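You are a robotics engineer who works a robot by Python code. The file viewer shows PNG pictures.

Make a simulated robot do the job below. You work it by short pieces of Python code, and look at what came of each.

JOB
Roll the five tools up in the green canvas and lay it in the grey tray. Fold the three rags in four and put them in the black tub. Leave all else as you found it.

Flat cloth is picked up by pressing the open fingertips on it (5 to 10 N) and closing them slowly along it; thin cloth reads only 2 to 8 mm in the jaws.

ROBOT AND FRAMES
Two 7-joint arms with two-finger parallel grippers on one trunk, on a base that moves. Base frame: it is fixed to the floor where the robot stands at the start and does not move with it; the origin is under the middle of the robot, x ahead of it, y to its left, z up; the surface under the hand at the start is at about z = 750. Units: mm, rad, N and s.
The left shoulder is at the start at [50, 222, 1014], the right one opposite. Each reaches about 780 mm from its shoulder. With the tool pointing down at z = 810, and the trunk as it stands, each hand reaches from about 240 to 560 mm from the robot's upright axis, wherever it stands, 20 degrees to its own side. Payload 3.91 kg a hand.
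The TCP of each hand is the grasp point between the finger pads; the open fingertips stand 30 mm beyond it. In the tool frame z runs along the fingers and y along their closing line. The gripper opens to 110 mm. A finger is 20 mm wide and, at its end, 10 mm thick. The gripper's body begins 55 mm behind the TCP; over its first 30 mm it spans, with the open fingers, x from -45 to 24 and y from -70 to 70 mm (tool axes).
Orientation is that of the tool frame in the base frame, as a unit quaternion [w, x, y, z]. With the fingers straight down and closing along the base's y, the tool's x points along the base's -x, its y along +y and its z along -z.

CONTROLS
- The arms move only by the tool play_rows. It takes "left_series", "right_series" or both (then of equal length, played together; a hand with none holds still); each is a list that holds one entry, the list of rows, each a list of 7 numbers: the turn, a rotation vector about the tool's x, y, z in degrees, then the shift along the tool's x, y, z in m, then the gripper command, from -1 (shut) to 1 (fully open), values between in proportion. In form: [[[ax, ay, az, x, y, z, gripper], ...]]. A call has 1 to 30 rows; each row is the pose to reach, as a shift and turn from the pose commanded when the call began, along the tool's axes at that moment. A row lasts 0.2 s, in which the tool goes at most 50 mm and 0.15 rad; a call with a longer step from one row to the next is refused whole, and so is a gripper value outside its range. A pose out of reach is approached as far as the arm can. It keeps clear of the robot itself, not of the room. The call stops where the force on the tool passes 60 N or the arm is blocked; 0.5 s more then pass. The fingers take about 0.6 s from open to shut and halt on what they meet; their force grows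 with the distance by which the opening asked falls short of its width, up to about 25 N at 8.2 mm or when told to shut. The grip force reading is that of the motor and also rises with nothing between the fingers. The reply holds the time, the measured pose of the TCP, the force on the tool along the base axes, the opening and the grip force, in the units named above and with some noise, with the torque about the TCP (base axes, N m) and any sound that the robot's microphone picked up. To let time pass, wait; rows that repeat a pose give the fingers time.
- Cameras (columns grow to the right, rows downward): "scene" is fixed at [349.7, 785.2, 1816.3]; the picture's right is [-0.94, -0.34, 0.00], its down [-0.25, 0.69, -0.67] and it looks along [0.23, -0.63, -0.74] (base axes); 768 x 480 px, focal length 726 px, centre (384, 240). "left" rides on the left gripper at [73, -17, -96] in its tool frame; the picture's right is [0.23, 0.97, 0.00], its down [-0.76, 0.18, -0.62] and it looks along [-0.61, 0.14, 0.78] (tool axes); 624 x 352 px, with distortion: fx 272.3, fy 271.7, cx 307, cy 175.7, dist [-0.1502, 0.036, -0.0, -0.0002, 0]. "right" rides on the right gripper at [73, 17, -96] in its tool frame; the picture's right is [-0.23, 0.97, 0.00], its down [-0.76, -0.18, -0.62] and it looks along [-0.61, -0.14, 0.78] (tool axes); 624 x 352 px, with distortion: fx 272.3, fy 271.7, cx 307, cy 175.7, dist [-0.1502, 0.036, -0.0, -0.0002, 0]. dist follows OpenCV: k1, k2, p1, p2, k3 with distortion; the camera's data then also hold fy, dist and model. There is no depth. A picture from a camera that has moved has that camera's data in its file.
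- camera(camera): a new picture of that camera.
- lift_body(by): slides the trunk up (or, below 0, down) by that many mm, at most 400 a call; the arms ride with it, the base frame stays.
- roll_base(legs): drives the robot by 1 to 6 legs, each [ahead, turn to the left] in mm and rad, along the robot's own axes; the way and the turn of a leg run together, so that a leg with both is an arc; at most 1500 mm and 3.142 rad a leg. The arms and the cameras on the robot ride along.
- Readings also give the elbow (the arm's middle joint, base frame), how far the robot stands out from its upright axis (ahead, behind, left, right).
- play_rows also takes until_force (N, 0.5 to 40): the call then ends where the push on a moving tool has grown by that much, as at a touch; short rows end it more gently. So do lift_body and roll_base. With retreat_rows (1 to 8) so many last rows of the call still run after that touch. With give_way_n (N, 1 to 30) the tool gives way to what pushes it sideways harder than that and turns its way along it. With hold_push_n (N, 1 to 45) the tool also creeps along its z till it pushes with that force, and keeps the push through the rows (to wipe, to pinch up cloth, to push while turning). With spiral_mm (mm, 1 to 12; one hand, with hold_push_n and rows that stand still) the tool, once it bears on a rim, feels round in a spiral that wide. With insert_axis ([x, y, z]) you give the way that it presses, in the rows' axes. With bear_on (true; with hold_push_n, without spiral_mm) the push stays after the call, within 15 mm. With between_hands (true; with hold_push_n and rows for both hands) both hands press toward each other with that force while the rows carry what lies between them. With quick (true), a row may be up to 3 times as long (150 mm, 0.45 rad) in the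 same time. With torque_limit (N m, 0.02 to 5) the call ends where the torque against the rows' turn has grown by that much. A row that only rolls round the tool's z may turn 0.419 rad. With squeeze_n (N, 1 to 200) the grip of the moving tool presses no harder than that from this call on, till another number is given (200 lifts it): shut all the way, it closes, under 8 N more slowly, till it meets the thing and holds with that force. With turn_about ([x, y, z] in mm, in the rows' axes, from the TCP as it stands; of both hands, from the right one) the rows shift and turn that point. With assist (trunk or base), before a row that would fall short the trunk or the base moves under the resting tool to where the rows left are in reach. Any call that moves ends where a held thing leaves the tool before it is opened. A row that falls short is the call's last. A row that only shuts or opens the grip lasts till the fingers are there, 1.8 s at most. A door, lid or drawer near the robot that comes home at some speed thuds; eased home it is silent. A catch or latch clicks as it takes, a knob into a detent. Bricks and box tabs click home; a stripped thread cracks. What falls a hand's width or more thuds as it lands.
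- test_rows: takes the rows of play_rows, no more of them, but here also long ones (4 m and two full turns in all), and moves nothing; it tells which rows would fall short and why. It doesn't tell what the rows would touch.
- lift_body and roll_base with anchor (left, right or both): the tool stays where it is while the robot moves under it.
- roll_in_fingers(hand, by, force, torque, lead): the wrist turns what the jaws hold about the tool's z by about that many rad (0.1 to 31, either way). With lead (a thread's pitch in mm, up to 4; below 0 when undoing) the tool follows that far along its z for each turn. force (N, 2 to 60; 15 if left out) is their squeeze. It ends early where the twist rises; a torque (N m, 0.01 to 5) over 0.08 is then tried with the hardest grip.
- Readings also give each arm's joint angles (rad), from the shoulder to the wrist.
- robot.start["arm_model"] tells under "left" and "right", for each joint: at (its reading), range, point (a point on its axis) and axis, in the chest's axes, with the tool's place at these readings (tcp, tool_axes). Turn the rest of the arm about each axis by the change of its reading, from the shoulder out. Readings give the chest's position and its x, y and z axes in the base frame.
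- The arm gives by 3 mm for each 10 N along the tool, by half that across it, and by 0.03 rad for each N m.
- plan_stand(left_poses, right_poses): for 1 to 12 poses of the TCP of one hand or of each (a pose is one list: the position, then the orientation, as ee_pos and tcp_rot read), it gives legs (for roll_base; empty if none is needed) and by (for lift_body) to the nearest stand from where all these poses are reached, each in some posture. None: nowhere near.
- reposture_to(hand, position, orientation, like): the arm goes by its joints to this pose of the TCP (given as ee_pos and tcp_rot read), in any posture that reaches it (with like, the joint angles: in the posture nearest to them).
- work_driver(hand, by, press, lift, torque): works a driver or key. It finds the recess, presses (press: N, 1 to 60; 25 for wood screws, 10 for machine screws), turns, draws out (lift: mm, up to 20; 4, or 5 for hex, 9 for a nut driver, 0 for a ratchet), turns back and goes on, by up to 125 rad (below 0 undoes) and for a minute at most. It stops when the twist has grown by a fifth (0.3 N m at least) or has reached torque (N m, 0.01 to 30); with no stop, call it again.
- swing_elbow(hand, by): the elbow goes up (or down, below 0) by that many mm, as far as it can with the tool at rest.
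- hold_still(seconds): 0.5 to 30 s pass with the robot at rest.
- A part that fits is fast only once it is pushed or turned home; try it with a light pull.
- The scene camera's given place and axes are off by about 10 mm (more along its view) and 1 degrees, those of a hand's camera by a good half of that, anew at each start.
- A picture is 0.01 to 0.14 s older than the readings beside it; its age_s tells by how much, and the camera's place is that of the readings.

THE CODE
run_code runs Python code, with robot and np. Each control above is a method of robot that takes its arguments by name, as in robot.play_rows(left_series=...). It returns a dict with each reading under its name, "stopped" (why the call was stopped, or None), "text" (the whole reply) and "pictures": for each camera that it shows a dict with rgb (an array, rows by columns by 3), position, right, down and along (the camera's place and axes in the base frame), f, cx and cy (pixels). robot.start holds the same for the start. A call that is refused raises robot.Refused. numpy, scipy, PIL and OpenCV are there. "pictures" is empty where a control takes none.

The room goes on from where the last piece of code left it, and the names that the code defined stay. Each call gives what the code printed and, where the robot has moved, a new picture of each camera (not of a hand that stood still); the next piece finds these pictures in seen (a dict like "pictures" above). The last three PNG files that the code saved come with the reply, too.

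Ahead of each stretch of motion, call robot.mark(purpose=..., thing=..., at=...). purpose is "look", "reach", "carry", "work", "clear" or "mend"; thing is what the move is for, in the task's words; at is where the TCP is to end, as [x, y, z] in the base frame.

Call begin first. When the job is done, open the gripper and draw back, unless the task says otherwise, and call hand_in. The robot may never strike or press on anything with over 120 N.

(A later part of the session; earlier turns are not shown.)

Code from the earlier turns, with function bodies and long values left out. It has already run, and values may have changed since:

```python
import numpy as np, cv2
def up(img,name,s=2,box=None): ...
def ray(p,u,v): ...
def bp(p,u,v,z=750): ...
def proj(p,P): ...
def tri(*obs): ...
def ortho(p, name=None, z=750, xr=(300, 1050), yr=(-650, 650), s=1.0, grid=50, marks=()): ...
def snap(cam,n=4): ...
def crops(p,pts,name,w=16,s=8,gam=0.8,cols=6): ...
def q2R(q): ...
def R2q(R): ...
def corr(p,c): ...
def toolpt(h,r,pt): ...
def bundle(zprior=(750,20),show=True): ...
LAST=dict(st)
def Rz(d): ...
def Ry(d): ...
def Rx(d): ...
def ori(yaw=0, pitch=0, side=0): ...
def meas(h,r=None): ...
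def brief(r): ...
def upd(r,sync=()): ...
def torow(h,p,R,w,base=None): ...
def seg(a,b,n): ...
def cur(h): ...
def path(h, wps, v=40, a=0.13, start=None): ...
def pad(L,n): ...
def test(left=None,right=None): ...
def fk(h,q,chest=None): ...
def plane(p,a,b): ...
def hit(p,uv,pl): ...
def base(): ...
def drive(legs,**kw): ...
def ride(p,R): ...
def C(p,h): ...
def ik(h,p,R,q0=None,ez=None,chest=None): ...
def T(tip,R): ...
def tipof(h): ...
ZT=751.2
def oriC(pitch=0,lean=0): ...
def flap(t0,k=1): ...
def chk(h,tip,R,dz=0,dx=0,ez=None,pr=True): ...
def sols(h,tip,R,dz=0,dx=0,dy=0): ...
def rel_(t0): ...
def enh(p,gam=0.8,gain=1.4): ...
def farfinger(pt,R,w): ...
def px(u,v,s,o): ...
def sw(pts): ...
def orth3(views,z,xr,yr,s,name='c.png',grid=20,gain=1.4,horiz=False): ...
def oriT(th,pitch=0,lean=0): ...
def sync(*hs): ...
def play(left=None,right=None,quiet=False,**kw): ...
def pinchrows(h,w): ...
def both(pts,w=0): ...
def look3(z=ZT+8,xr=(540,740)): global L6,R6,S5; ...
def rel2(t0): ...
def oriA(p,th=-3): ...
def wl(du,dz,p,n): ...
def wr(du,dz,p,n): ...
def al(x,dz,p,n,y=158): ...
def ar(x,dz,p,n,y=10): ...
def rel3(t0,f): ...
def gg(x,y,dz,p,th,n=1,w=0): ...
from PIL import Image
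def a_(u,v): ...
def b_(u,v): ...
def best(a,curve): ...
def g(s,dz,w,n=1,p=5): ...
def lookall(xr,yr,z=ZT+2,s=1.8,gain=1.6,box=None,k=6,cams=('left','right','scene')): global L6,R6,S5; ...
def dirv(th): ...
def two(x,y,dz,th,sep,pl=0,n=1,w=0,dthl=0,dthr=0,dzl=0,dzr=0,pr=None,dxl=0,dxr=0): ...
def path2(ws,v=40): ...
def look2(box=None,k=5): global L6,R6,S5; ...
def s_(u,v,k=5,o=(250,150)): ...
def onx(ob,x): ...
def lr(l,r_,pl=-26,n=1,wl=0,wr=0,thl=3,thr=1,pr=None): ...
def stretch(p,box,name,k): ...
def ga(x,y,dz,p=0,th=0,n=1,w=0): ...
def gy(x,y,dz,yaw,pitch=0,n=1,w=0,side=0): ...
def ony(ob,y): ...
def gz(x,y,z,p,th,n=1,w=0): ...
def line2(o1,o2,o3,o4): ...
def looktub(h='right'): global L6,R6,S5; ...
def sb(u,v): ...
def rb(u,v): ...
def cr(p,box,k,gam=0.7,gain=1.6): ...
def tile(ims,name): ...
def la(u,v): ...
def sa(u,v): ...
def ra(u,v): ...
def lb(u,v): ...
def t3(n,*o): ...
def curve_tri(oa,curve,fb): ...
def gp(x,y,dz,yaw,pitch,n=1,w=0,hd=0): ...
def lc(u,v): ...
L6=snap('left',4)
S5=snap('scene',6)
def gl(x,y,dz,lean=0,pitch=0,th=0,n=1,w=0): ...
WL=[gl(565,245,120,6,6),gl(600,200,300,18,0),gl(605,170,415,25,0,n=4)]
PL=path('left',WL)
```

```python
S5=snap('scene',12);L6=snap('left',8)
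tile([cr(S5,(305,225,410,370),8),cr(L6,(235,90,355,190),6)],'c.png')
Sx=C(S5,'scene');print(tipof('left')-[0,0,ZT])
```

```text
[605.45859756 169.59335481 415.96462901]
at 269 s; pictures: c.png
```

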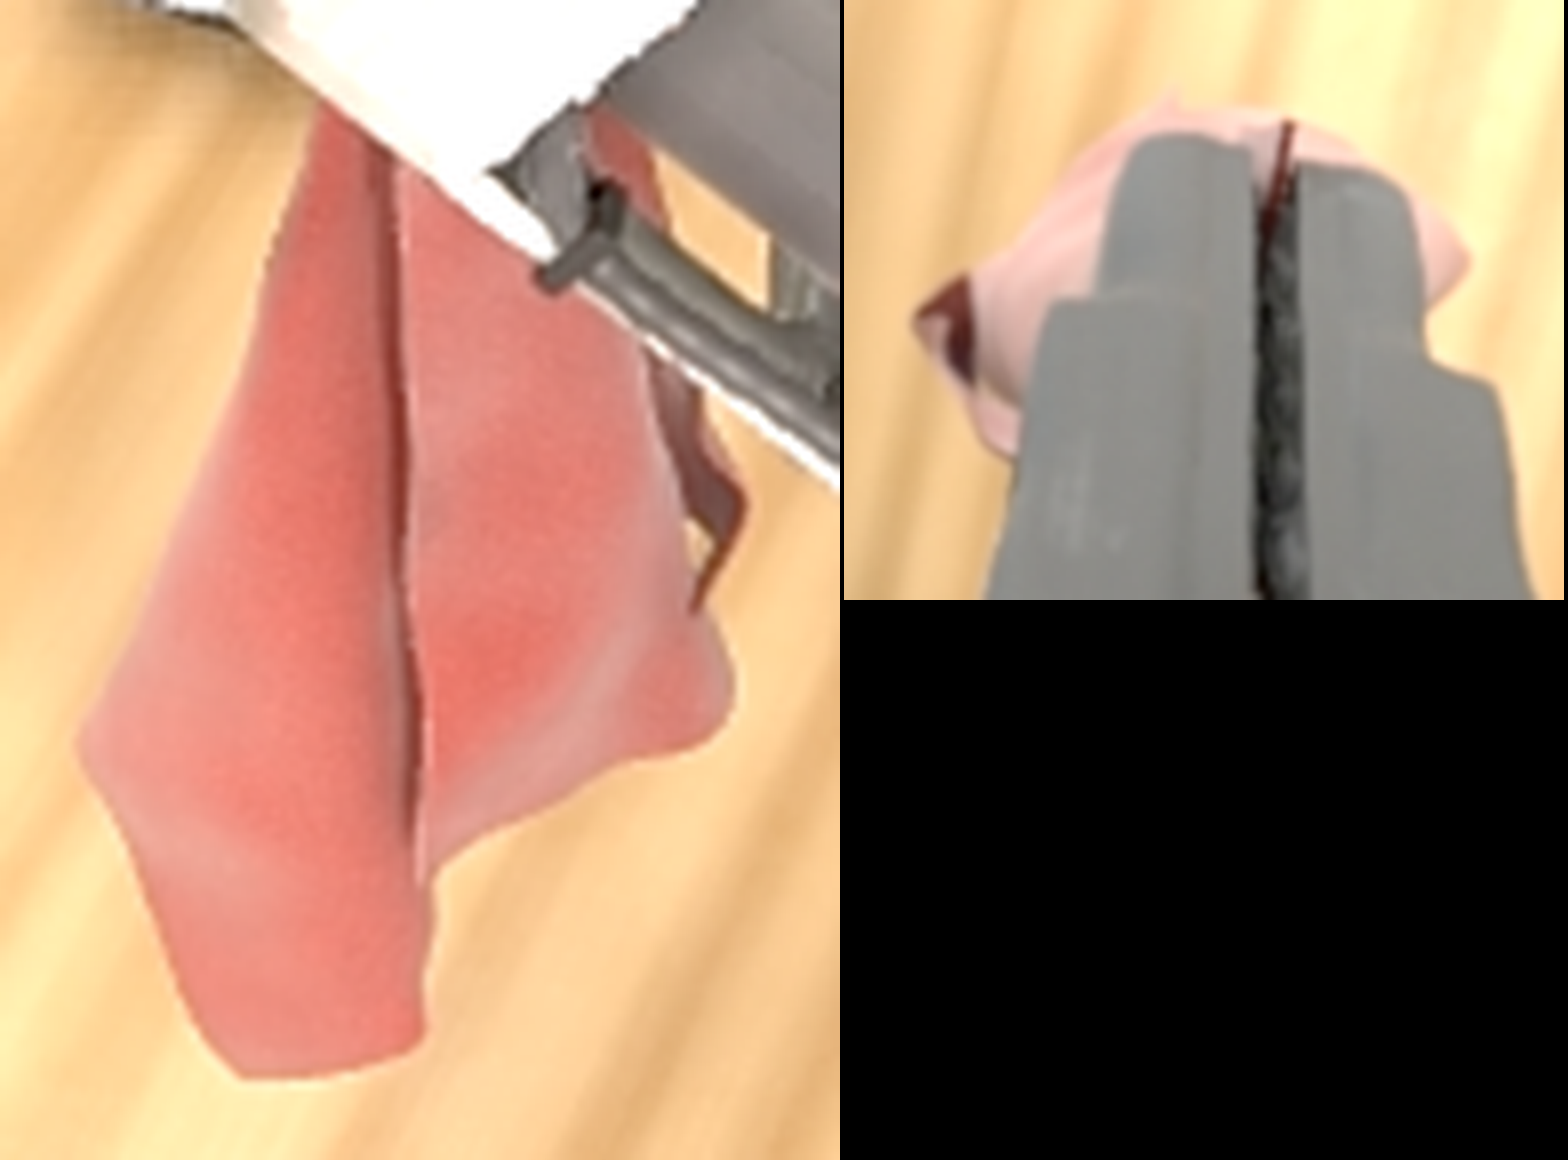

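```python
Lx=C(L6,'left')
def s1(u,v): return (Sx,*px(u,v,8,(305,225)))
def l1(u,v): return (Lx,*px(u-844,v,6,(235,90)))
t3('Q1',s1(425,885),l1(1175,90));t3('P2a',s1(746,495),l1(911,320));t3('P2b',s1(695,613),l1(970,272));t3('far',s1(80,742),l1(1470,262));t3('nearflute',s1(735,690),l1(985,440))
t3('bottom',s1(240,1078),l1(1300,200))
for uv in [(405,200),(412,500),(428,760),(425,885)]: print([onx(s1(*uv),x) for x in (585,600)])
tile([cr(S5,(375,265,410,325),16,0.55,1.8),cr(L6,(240,120,285,175),16,0.55,1.8)],'c.png')
```

```text
Q1 [605.9 186.7 148.3] [0.3 0.3]
P2a [560.4 130.5 222.2] [0.4 0.4]
P2b [568.  138.6 192.4] [0.2 0.2]
far [693.3 158.9 119.1] [0.5 0.5]
nearflute [575.6  82.8  96. ] [1.9 1.9]
bottom [658.9 163.4  20.2] [1.6 1.6]
[array([585. , 231.8, 401.6]), array([600. , 196.7, 359.2])]
[array([585. , 233.7, 329.8]), array([600. , 198.8, 282.9])]
[array([585. , 231.2, 255. ]), array([600. , 196.1, 203.4])]
[array([585. , 234.8, 222.3]), array([600. , 199.9, 168.6])]
at 269 s; pictures: c.png
```

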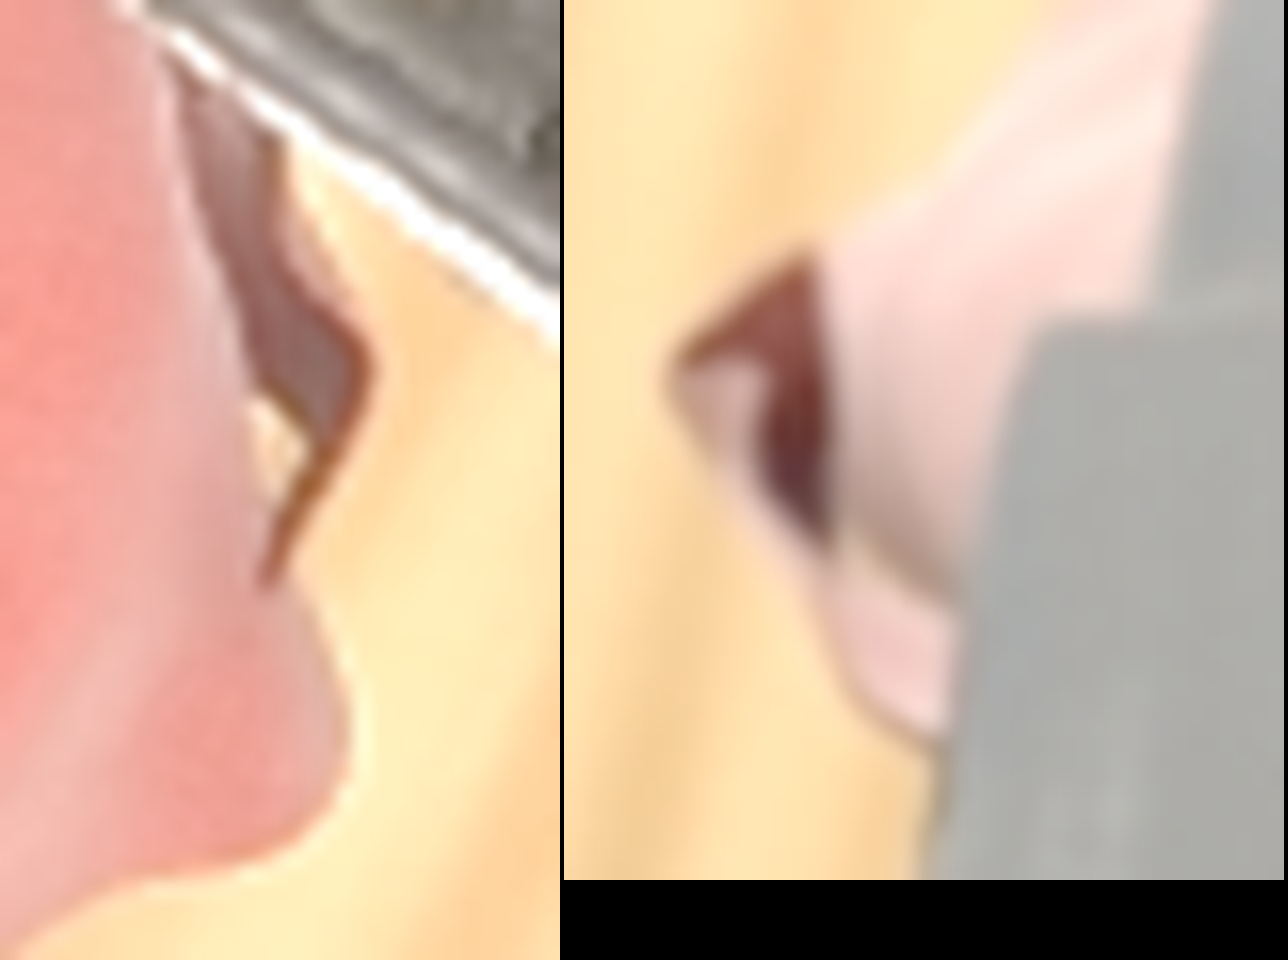

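```python
WR=[gl(560,55,215,58,0,-12,1,44)]
PR=path('right',WR);print(len(PR));test(right=PR)
robot.mark(purpose='reach',thing='red rag',at=[555,30,982])
r=play(right=PR)
R6=snap('right',8);up(enh(R6,.65,1.7)['rgb'],'c.png',2)
```

```text
8
every row is in reach
t=271.4 stopped=None base=[270.9, 112.7, 0.003]
 left p=[605.8, 157.0, 1194.0] F=[0.7, 0.8, 0.9] w=2.0 ff=25.1 el=[550.0, 355.0, 1417.0] q=[2.28, 0.15, -1.83, 1.75, 2.19, -1.78, -0.14]
 right p=[555.7, 29.8, 982.7] F=[0.6, -0.3, 3.9] w=43.5 ff=0.0 el=[452.0, -382.0, 1202.0] q=[1.47, 1.17, -2.13, 2.41, -2.15, 0.17, 0.03]
at 272 s; pictures: scene, right, c.png
```

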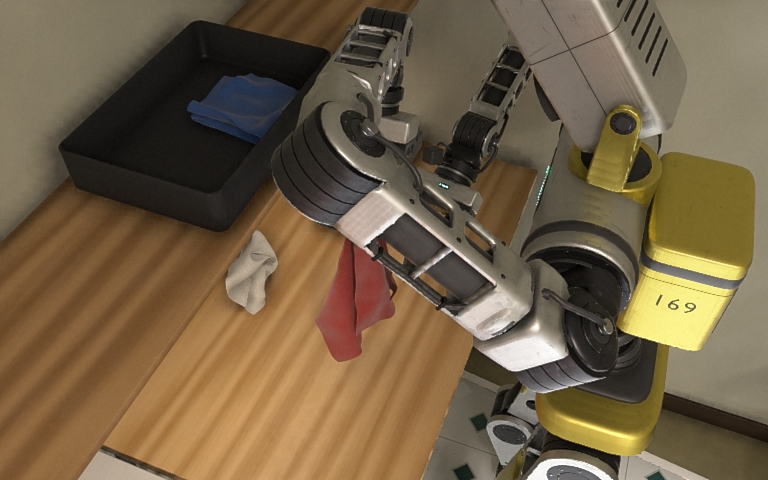

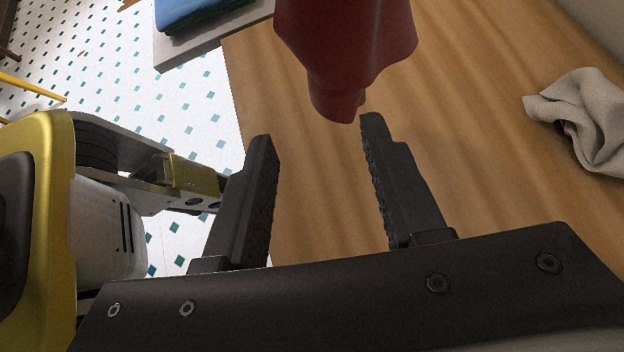

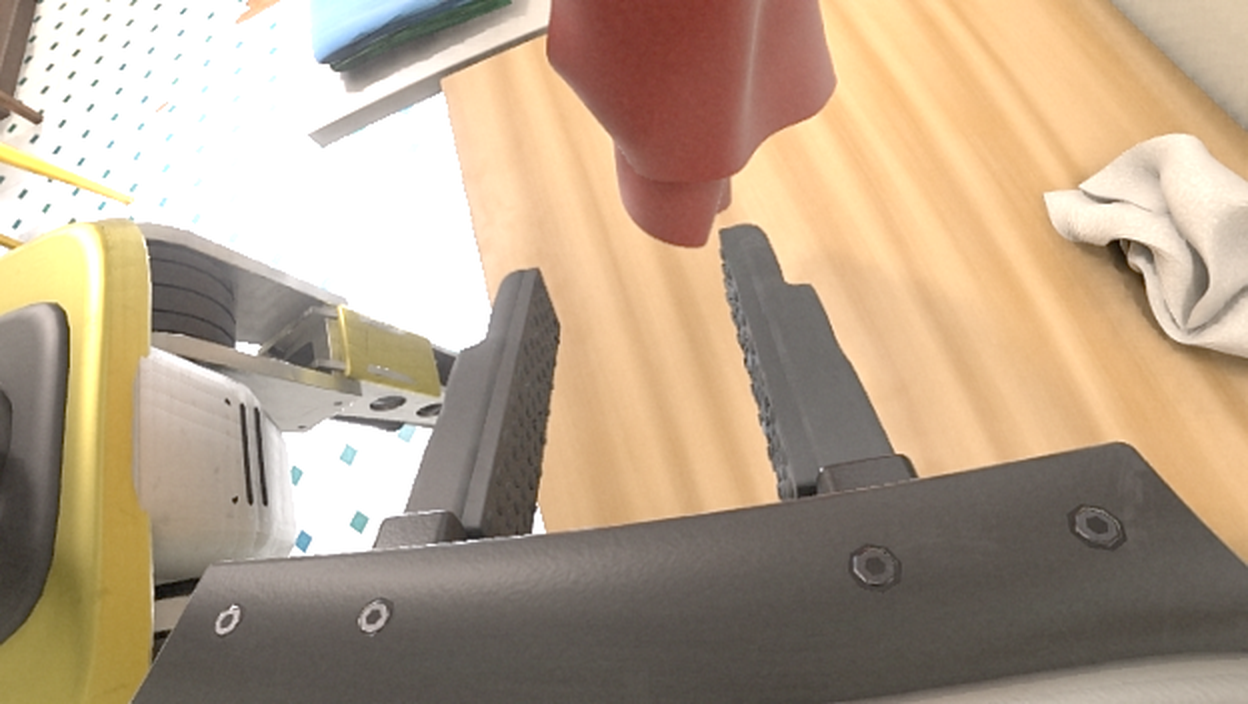

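```python
S5=snap('scene',12);L6=snap('left',8);R6=snap('right',8);Sx=C(S5,'scene');Lx=C(L6,'left');B=C(R6,'right')
def s2(u,v): return (Sx,*px(u,v,16,(375,265)))
def l2(u,v): return (Lx,*px(u-564,v,16,(240,120)))
def r2(u,v): return (B,*px(u,v,2,(0,0)))
for P in ([560.4,130.5,222.2],[568,138.6,192.4]):
    print(P,proj(B,np.array(P)+[0,0,ZT])*2)
left_sil=[(552,0),(548,30),(548,55),(575,88),(605,130),(630,168),(670,181),(735,176)]
print('T1',curve_tri(s2(372,365),left_sil,r2));print('low',curve_tri(s2(310,440),left_sil,r2),curve_tri(s2(262,392),left_sil,r2))
print(curve_tri(l2(668,375),left_sil,r2),curve_tri(l2(760,510),left_sil,r2),curve_tri(l2(850,690),left_sil,r2),curve_tri(l2(935,755),left_sil,r2))
tile([cr(S5,(375,265,410,325),16,0.55,1.8),cr(L6,(240,120,285,175),16,0.55,1.8)],'a.png');up(enh(R6,.5,2.2)['rgb'],'c.png',7,(255,0,425,135))
```

```text
[560.4, 130.5, 222.2] [541.43235606  67.03767393]
[568, 138.6, 192.4] [581.23349396 107.42129663]
T1 (np.float64(1.8), array([561.8, 133. , 223.1]))
low (np.float64(0.0), array([563.7, 139.8, 218.1])) (np.float64(0.0), array([567.7, 142.6, 226.8]))
(np.float64(1.4), array([562.2, 130.8, 225.9])) (np.float64(0.0), array([568.4, 119.9, 213.3])) (np.float64(0.1), array([576.8, 102.6, 192.7])) (np.float64(0.1), array([584.4,  97.7, 189.1]))
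at 272 s; pictures: a.png, c.png
```

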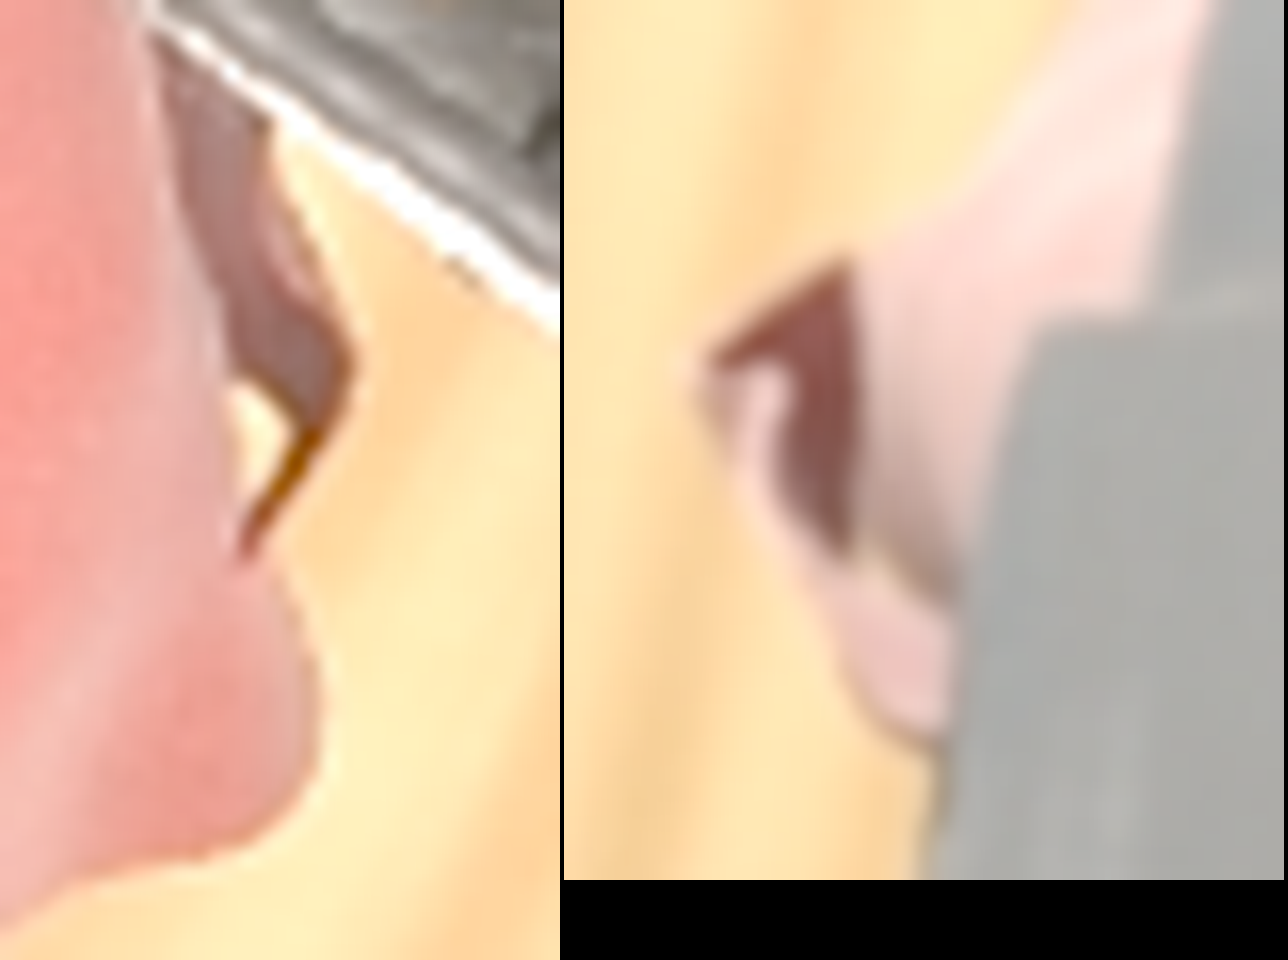

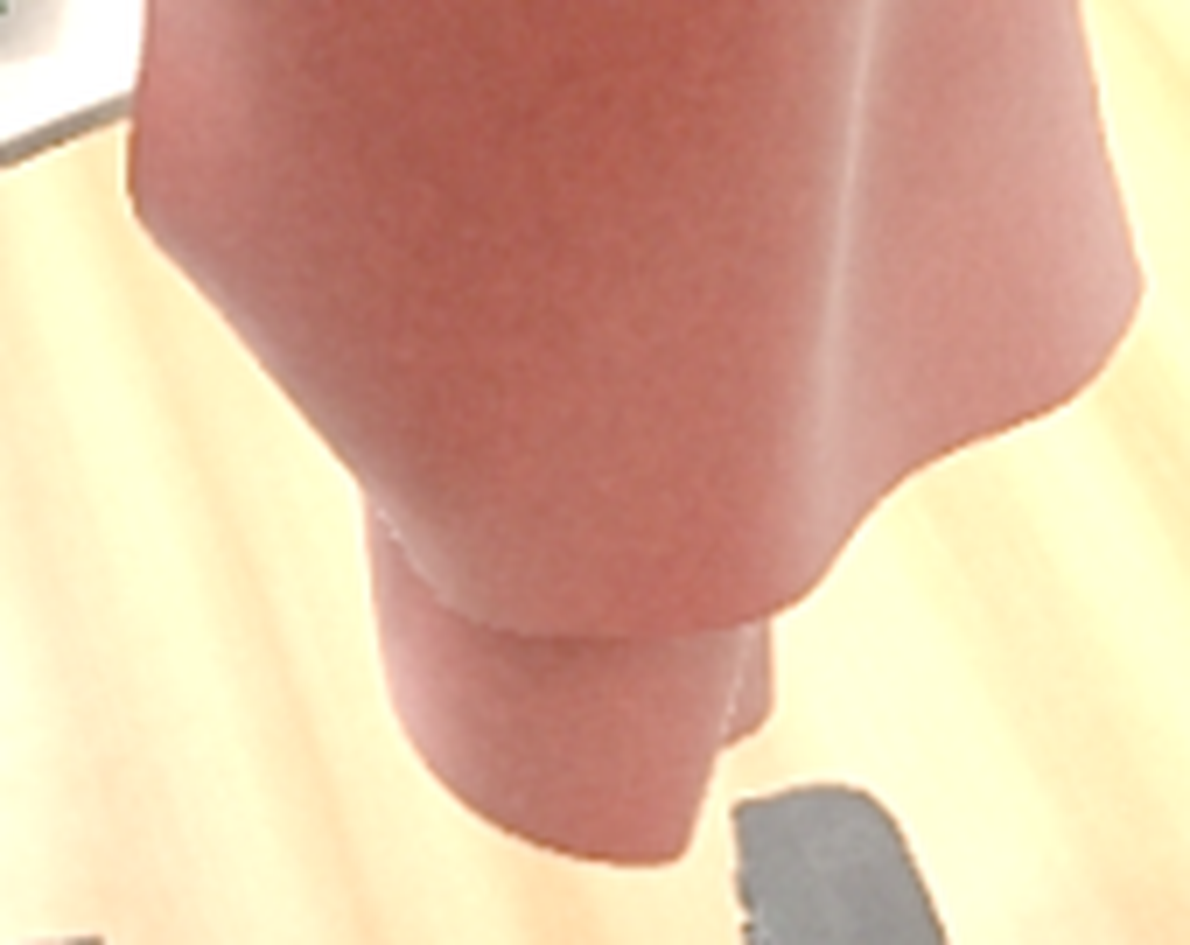

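```python
WL=[gl(598,170,415,12,0,-66),gl(590,170,412,25,0,-132)]
WR=[gl(606,50,185,52,0,0,6,40)]
PL=path('left',WL,a=0.145);PR=path('right',[gl(560,15,215,58,0,-12,3,44),gl(560,15,215,58,0,-12,8,44),gl(606,60,180,52,0,0,5,40)]);print(len(PL),len(PR));test(left=PL,right=PR)
robot.mark(purpose='work',thing='red rag',at=[599,179,1190])
r=play(left=PL,right=PR)
```

```text
18 16
every row is in reach
t=276.0 stopped=None base=[270.9, 112.7, 0.003]
 left p=[581.3, 178.0, 1191.1] F=[0.5, -2.3, -0.2] w=2.0 ff=24.3 el=[534.0, 517.0, 1320.0] q=[1.97, 0.74, -1.36, 2.35, 1.77, -1.43, -2.19]
 right p=[607.1, 36.2, 950.1] F=[1.1, -0.8, 2.8] w=40.5 ff=0.1 el=[503.0, -350.0, 1196.0] q=[1.45, 0.97, -2.03, 2.1, -1.1, 0.37, -1.01]
at 276 s; pictures: scene, right, left
```

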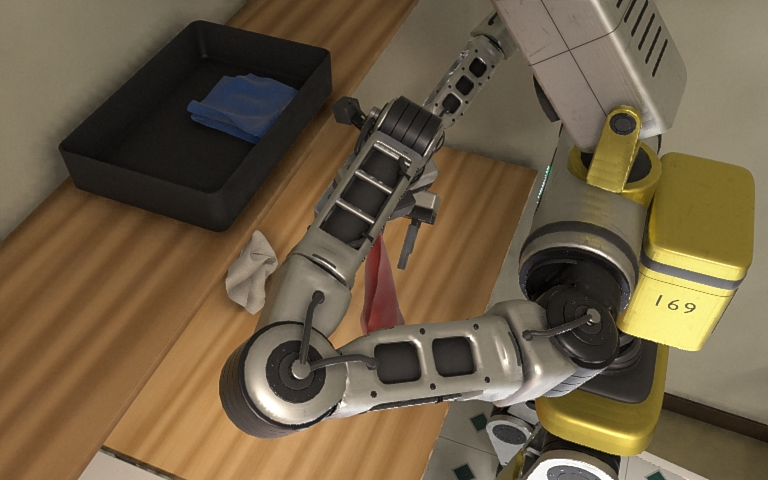

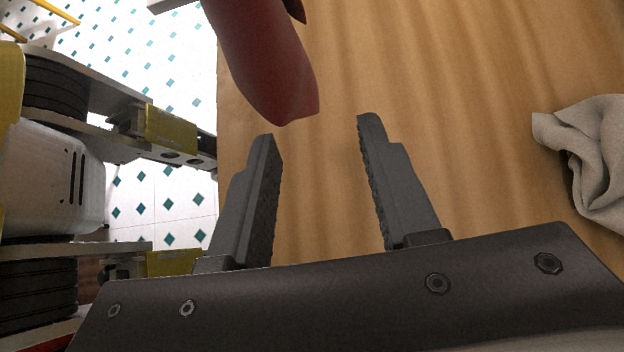

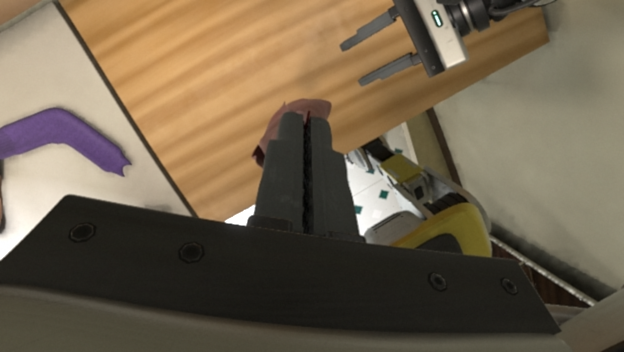

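```python
S5=snap('scene',12);L6=snap('left',8);R6=snap('right',8);Sx=C(S5,'scene');Lx=C(L6,'left');B=C(R6,'right')
tile([cr(S5,(320,220,440,370),7),cr(L6,(235,70,385,210),5)],'a.png');up(enh(R6,.55,2.0)['rgb'],'c.png',4,(170,0,470,220))
```

```text
at 278 s; pictures: a.png, c.png
```

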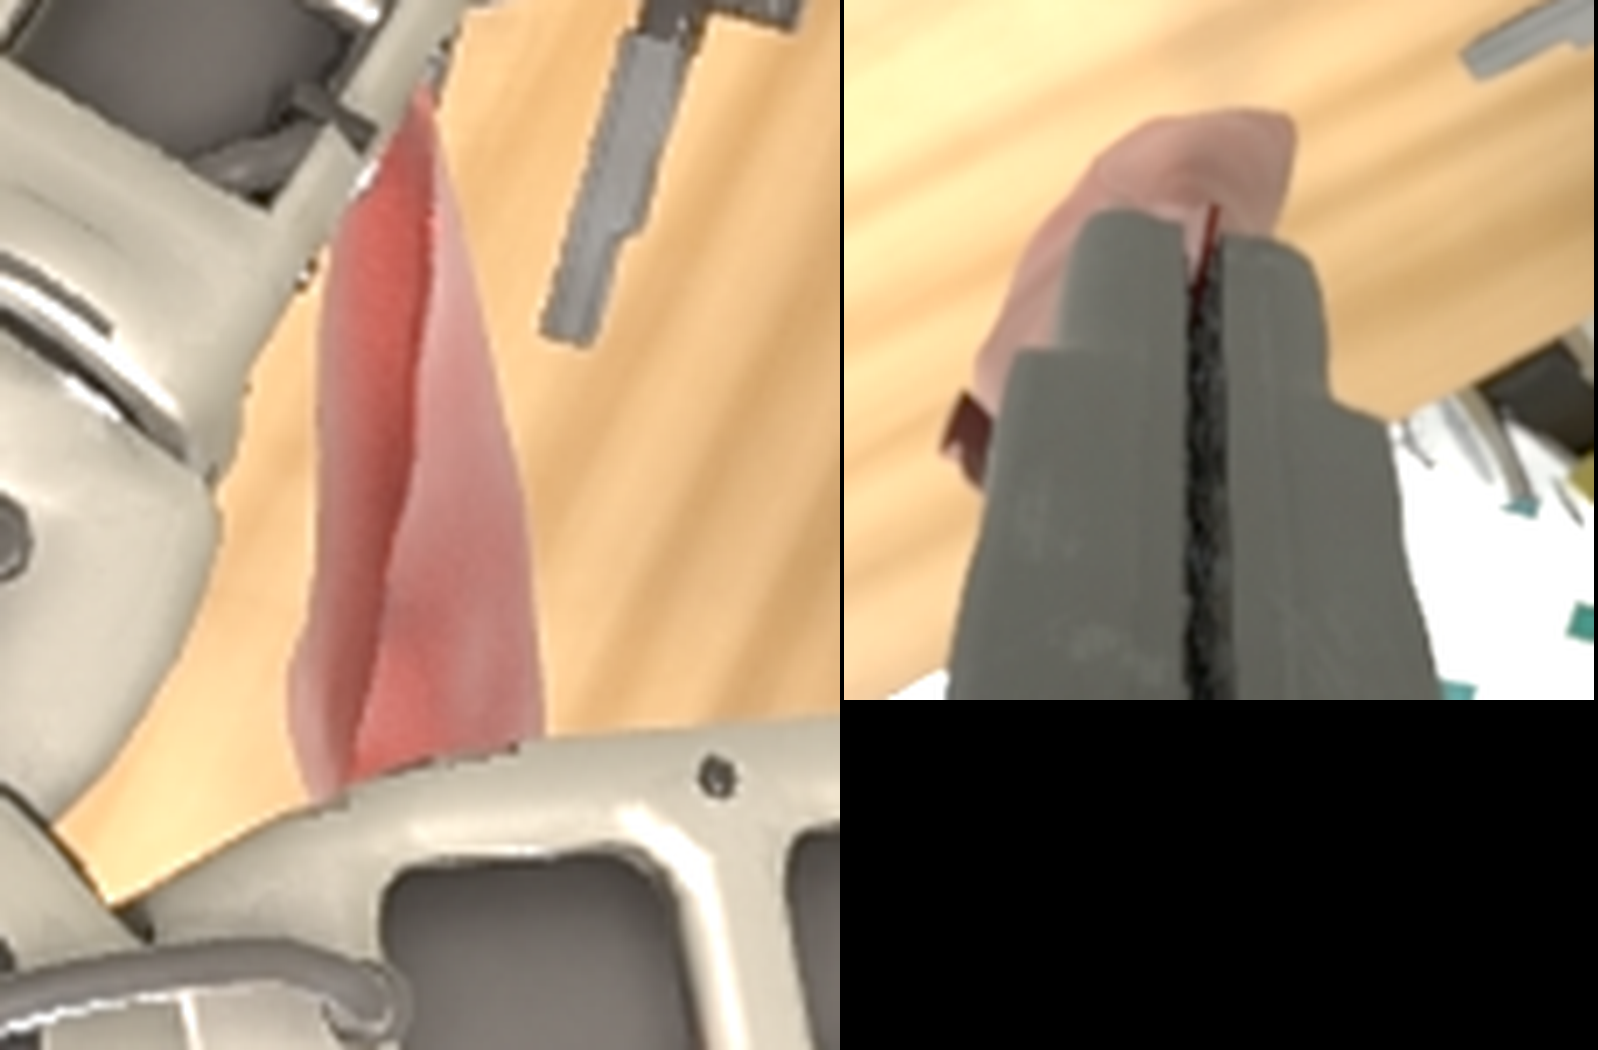

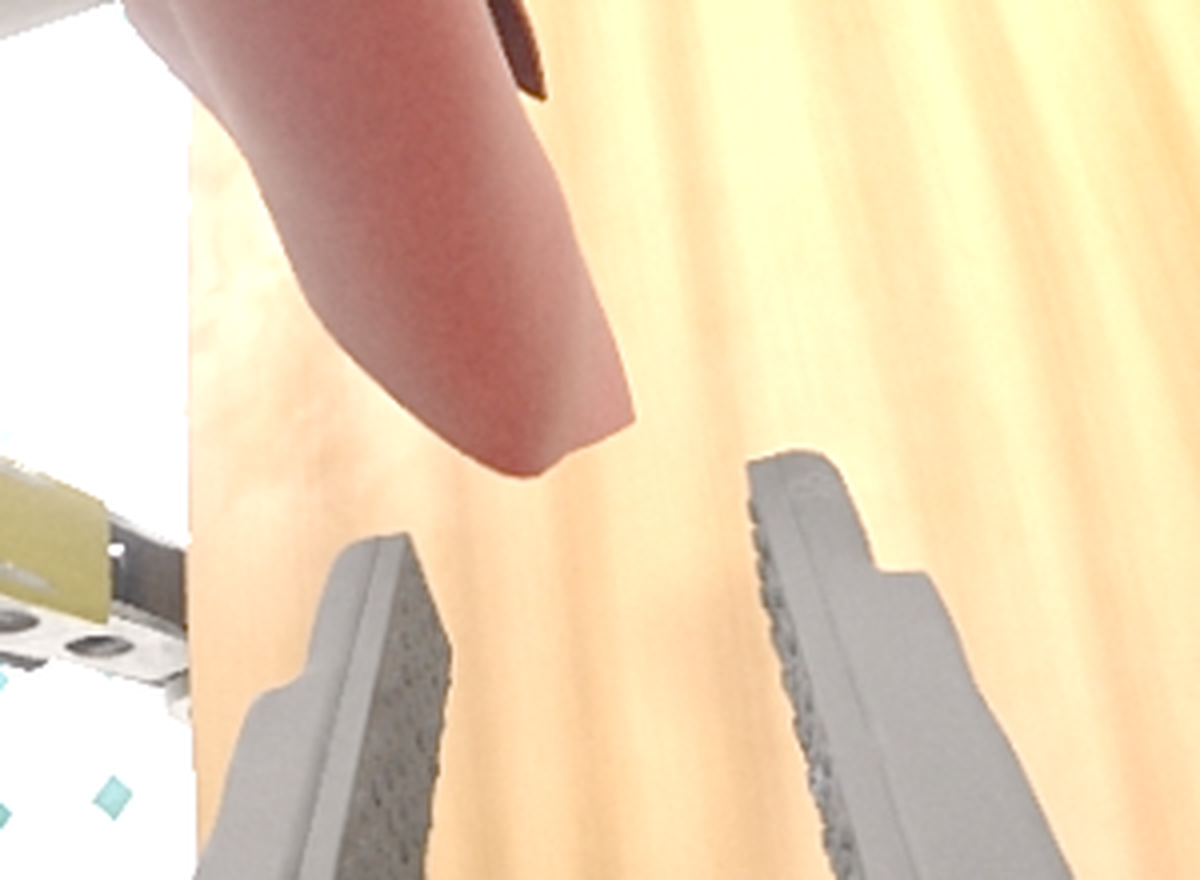

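```python
look2((250,120,560,420),4)
for h in('left','right'): print(h,tipof(h).round(1)-[0,0,ZT],LAST[h+'_joints'] if h+'_joints' in LAST else '')
print([k for k in LAST.keys()])
Image.fromarray(np.clip(S5['rgb'],0,255).astype(np.uint8)).resize((1536,960),Image.BICUBIC).save('a.png')
```

```text
left [590.7 169.5 412.7] 
right [607.1  59.9 180.5] 
['stopped', 'text', 't', 'left_ee_pos', 'left_tcp_rot', 'left_contact_force', 'left_ft_torque', 'left_width', 'left_finger_force', 'left_joint angles', 'left_elbow', 'right_ee_pos', 'right_tcp_rot', 'right_contact_force', 'right_ft_torque', 'right_width', 'right_finger_force', 'right_joint angles', 'right_elbow', 'trunk travel left (down, up)', 'robot x, y, heading', 'stands out', 'chest position', 'chest axes', 'pictures', 'arm_model', "left joints allow a turn about the tool's z of", "right joints allow a turn about the tool's z of", 'left_mean force', 'right_mean force', 'stopped in row 6 (right hand)', 'stopped in row 10 (right hand)']
at 278 s; pictures: b.png, c.png, a.png
```

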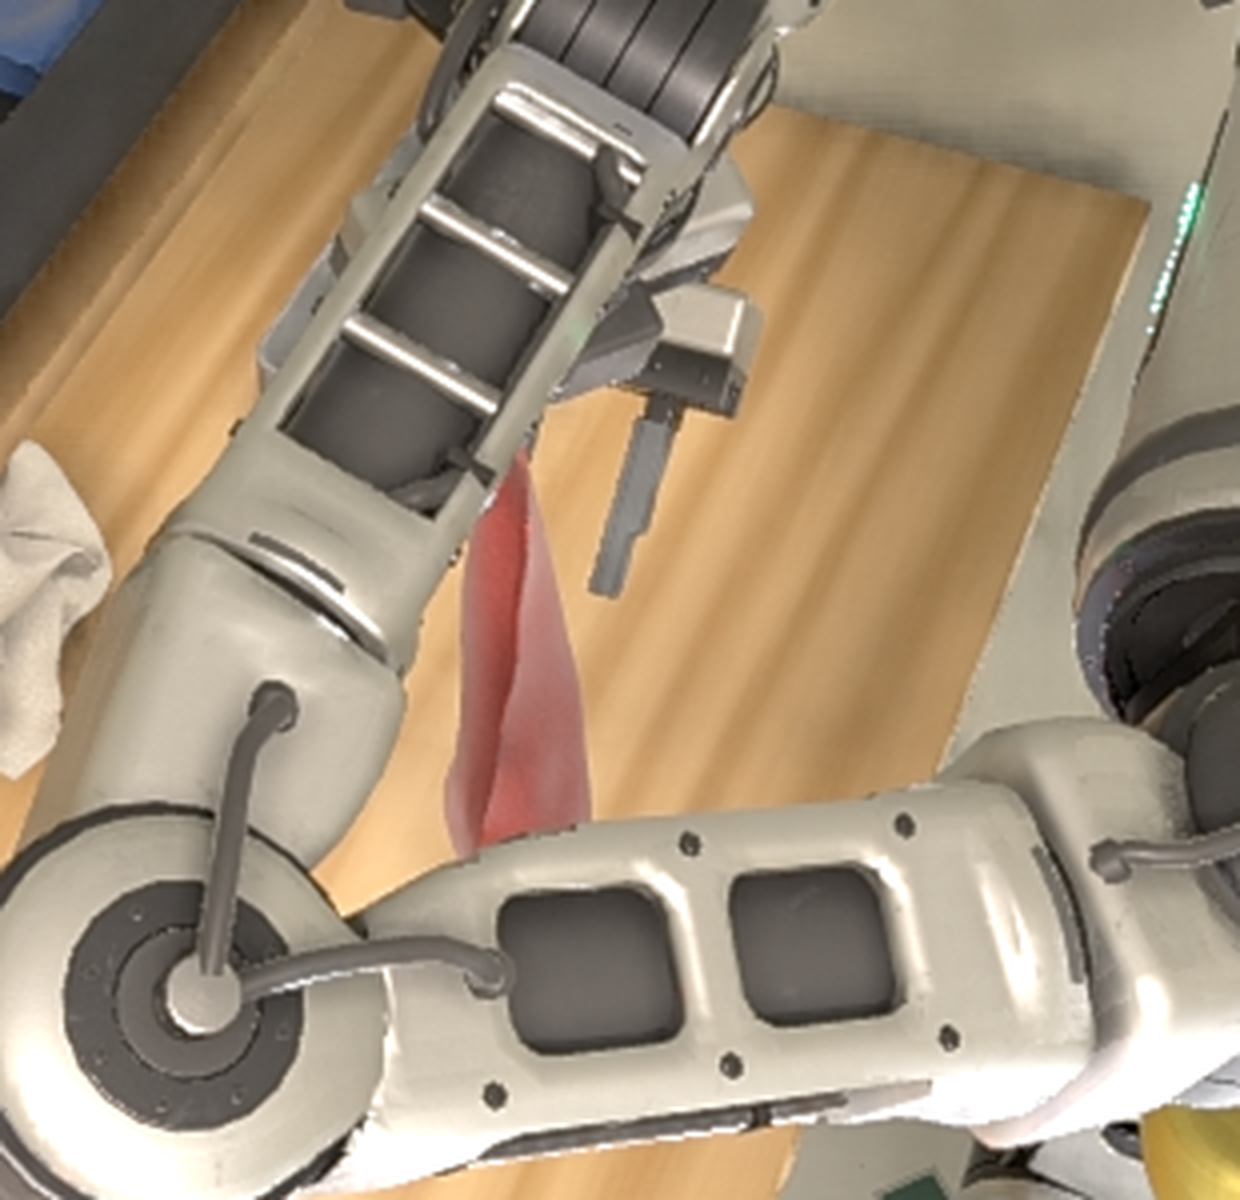

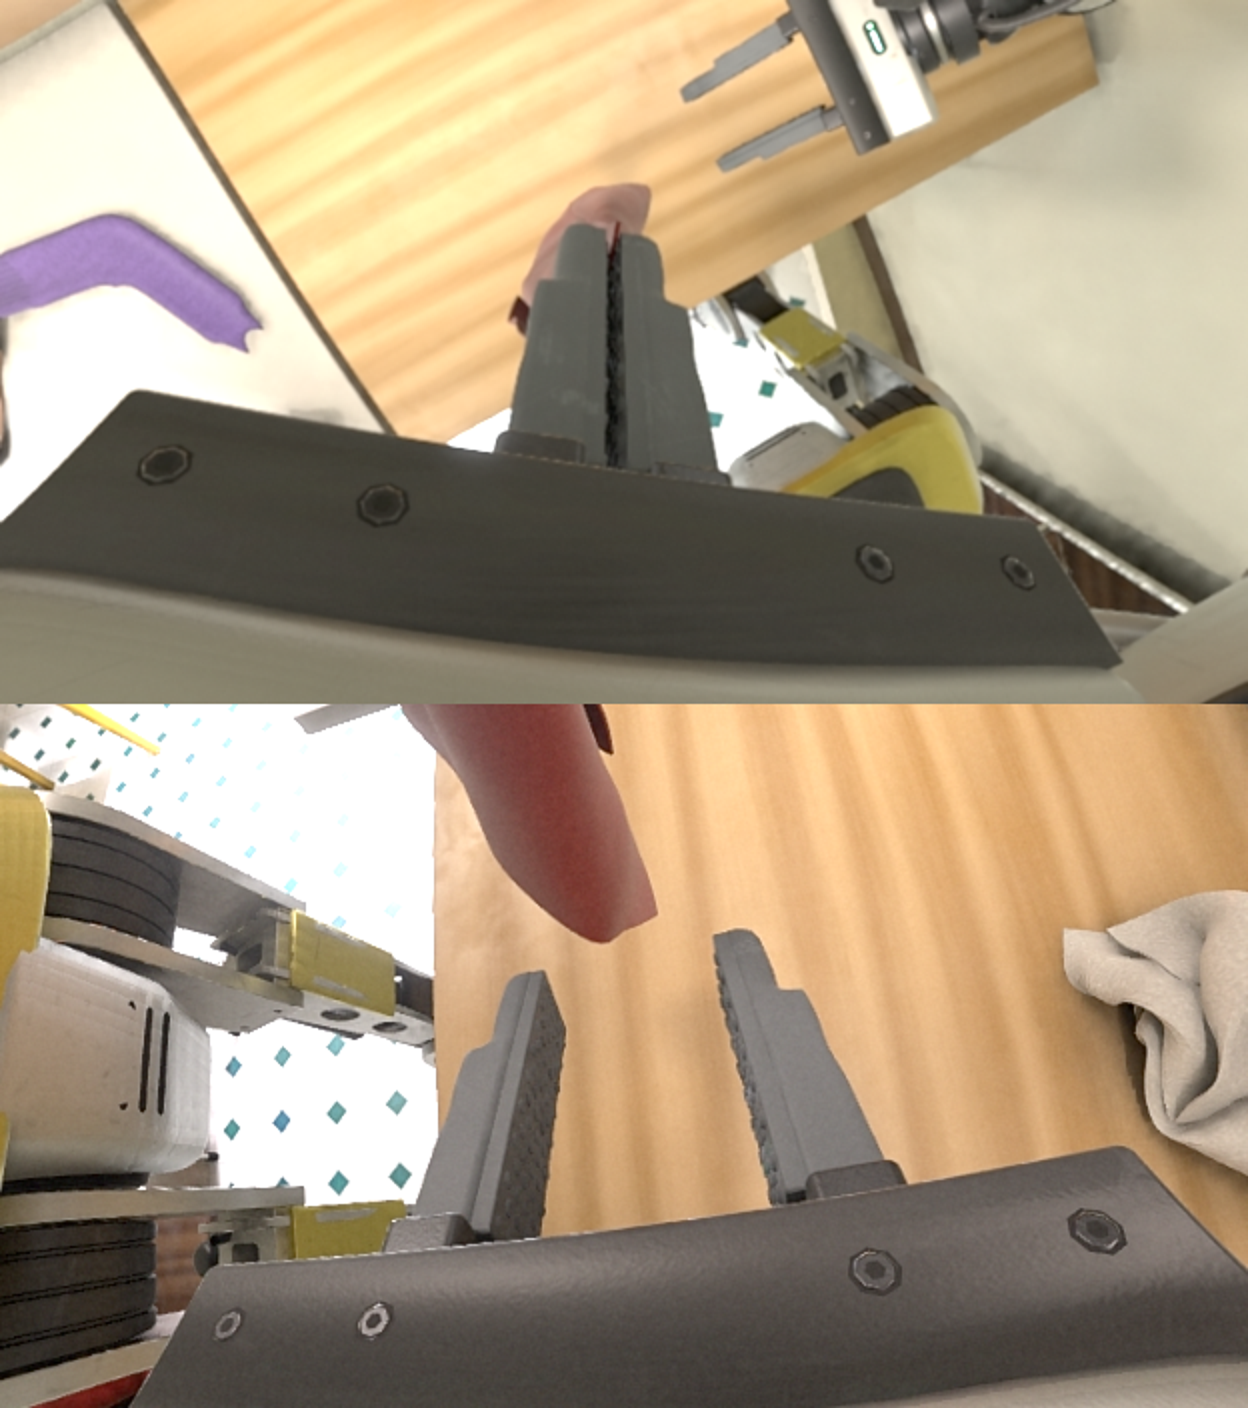

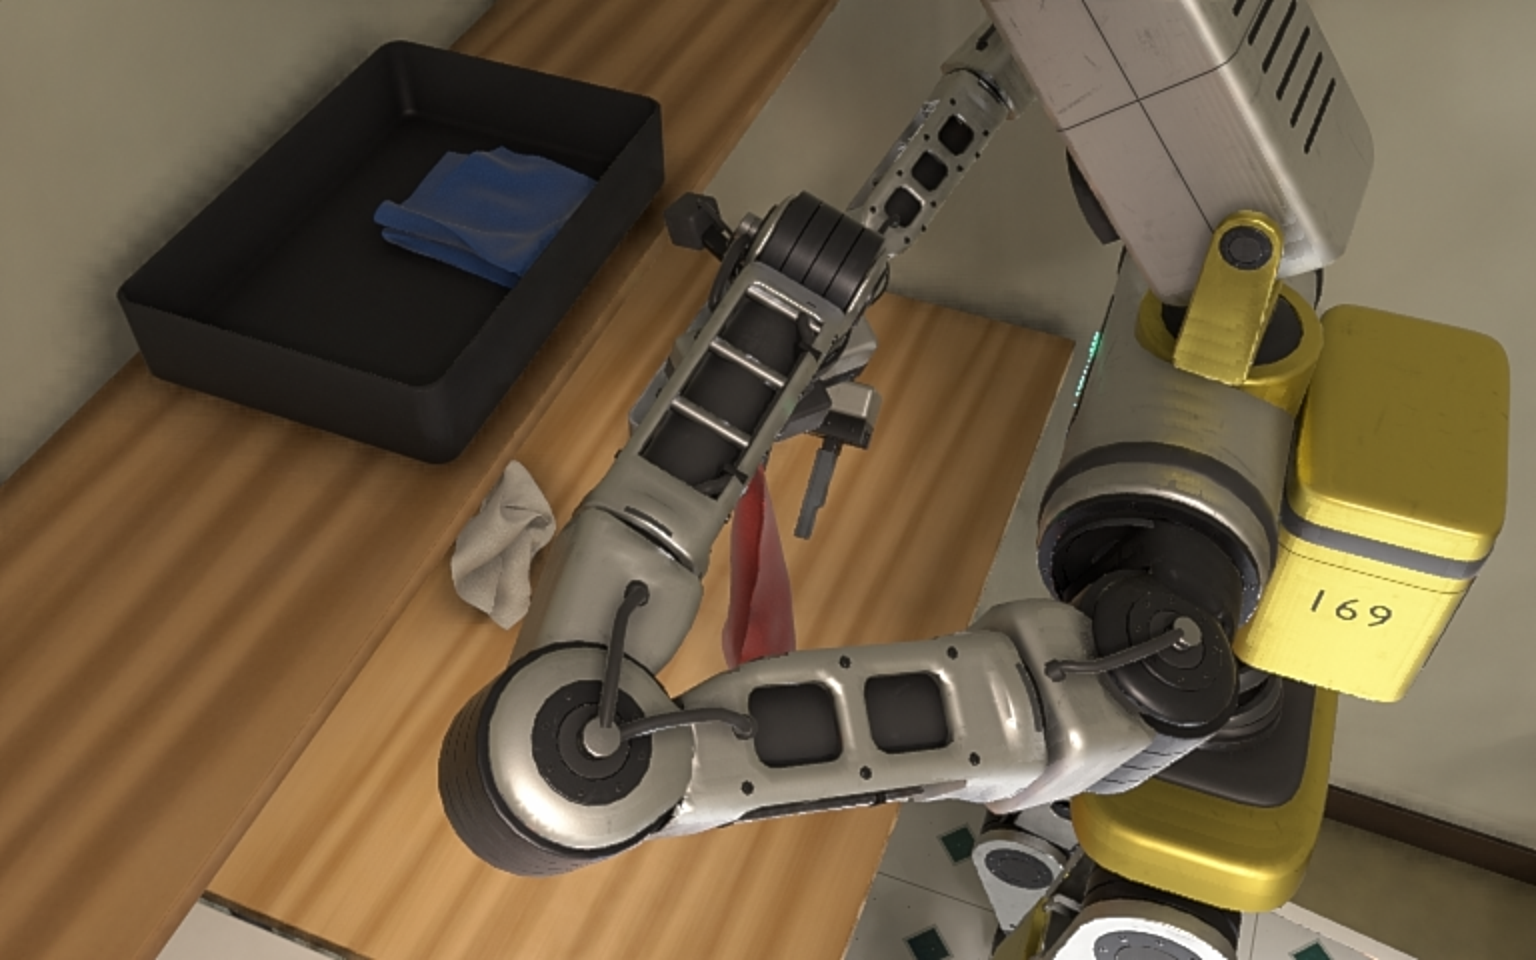

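```python
Rc=C(R6,'right');Lc=C(L6,'left');Sc=C(S5,'scene')
g=tipof('left')
o,d=ray(Rc,306,24);print('cam',o-[0,0,ZT],d)
for s in range(180,330,15):
    X=o+s*d;print(s,(X-[0,0,ZT]).round(0),round(np.linalg.norm(X-g)),proj(Lc,X).round(0),proj(Sc,X).round(0))
o,d=ray(Rc,329,104);print('R')
for s in range(240,380,15):
    X=o+s*d;print(s,(X-[0,0,ZT]).round(0),round(np.linalg.norm(X-g)),proj(Lc,X).round(0),proj(Sc,X).round(0))
tile([cr(R6,(190,0,360,130),5,0.55,1.9)],'a.png')
tile([cr(L6,(240,70,350,180),6,0.7,1.4),cr(S5,(350,225,410,345),6,0.7,1.5)],'b.png')
```

```text
cam [618.80905841  11.15519055 308.43280366] [-0.03565792  0.69062495 -0.72233351]
180 [612. 135. 178.] 238 [301.  89.] [365. 297.]
195 [612. 146. 168.] 247 [294.  94.] [363. 307.]
210 [611. 156. 157.] 257 [288.  98.] [361. 316.]
225 [611. 167. 146.] 268 [282. 102.] [359. 325.]
240 [610. 177. 135.] 278 [276. 106.] [357. 334.]
255 [610. 187. 124.] 290 [270. 110.] [356. 344.]
270 [609. 198. 113.] 301 [265. 114.] [354. 353.]
285 [609. 208. 103.] 313 [260. 117.] [352. 362.]
300 [608. 218.  92.] 325 [255. 121.] [350. 371.]
315 [608. 229.  81.] 337 [251. 124.] [348. 380.]
R
240 [615. 122.  96.] 321 [303.  87.] [367. 322.]
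255 [615. 129.  83.] 333 [299.  90.] [366. 330.]
270 [615. 136.  69.] 346 [295.  92.] [365. 338.]
285 [614. 143.  56.] 358 [291.  95.] [364. 346.]
300 [614. 150.  43.] 371 [288.  97.] [362. 354.]
315 [614. 157.  29.] 384 [284.  99.] [361. 361.]
330 [614. 164.  16.] 397 [281. 102.] [360. 369.]
345 [613. 171.   3.] 410 [278. 104.] [359. 376.]
360 [613. 178. -10.] 424 [275. 106.] [358. 384.]
375 [613. 185. -24.] 437 [272. 108.] [356. 391.]
at 278 s; pictures: a.png, b.png
```

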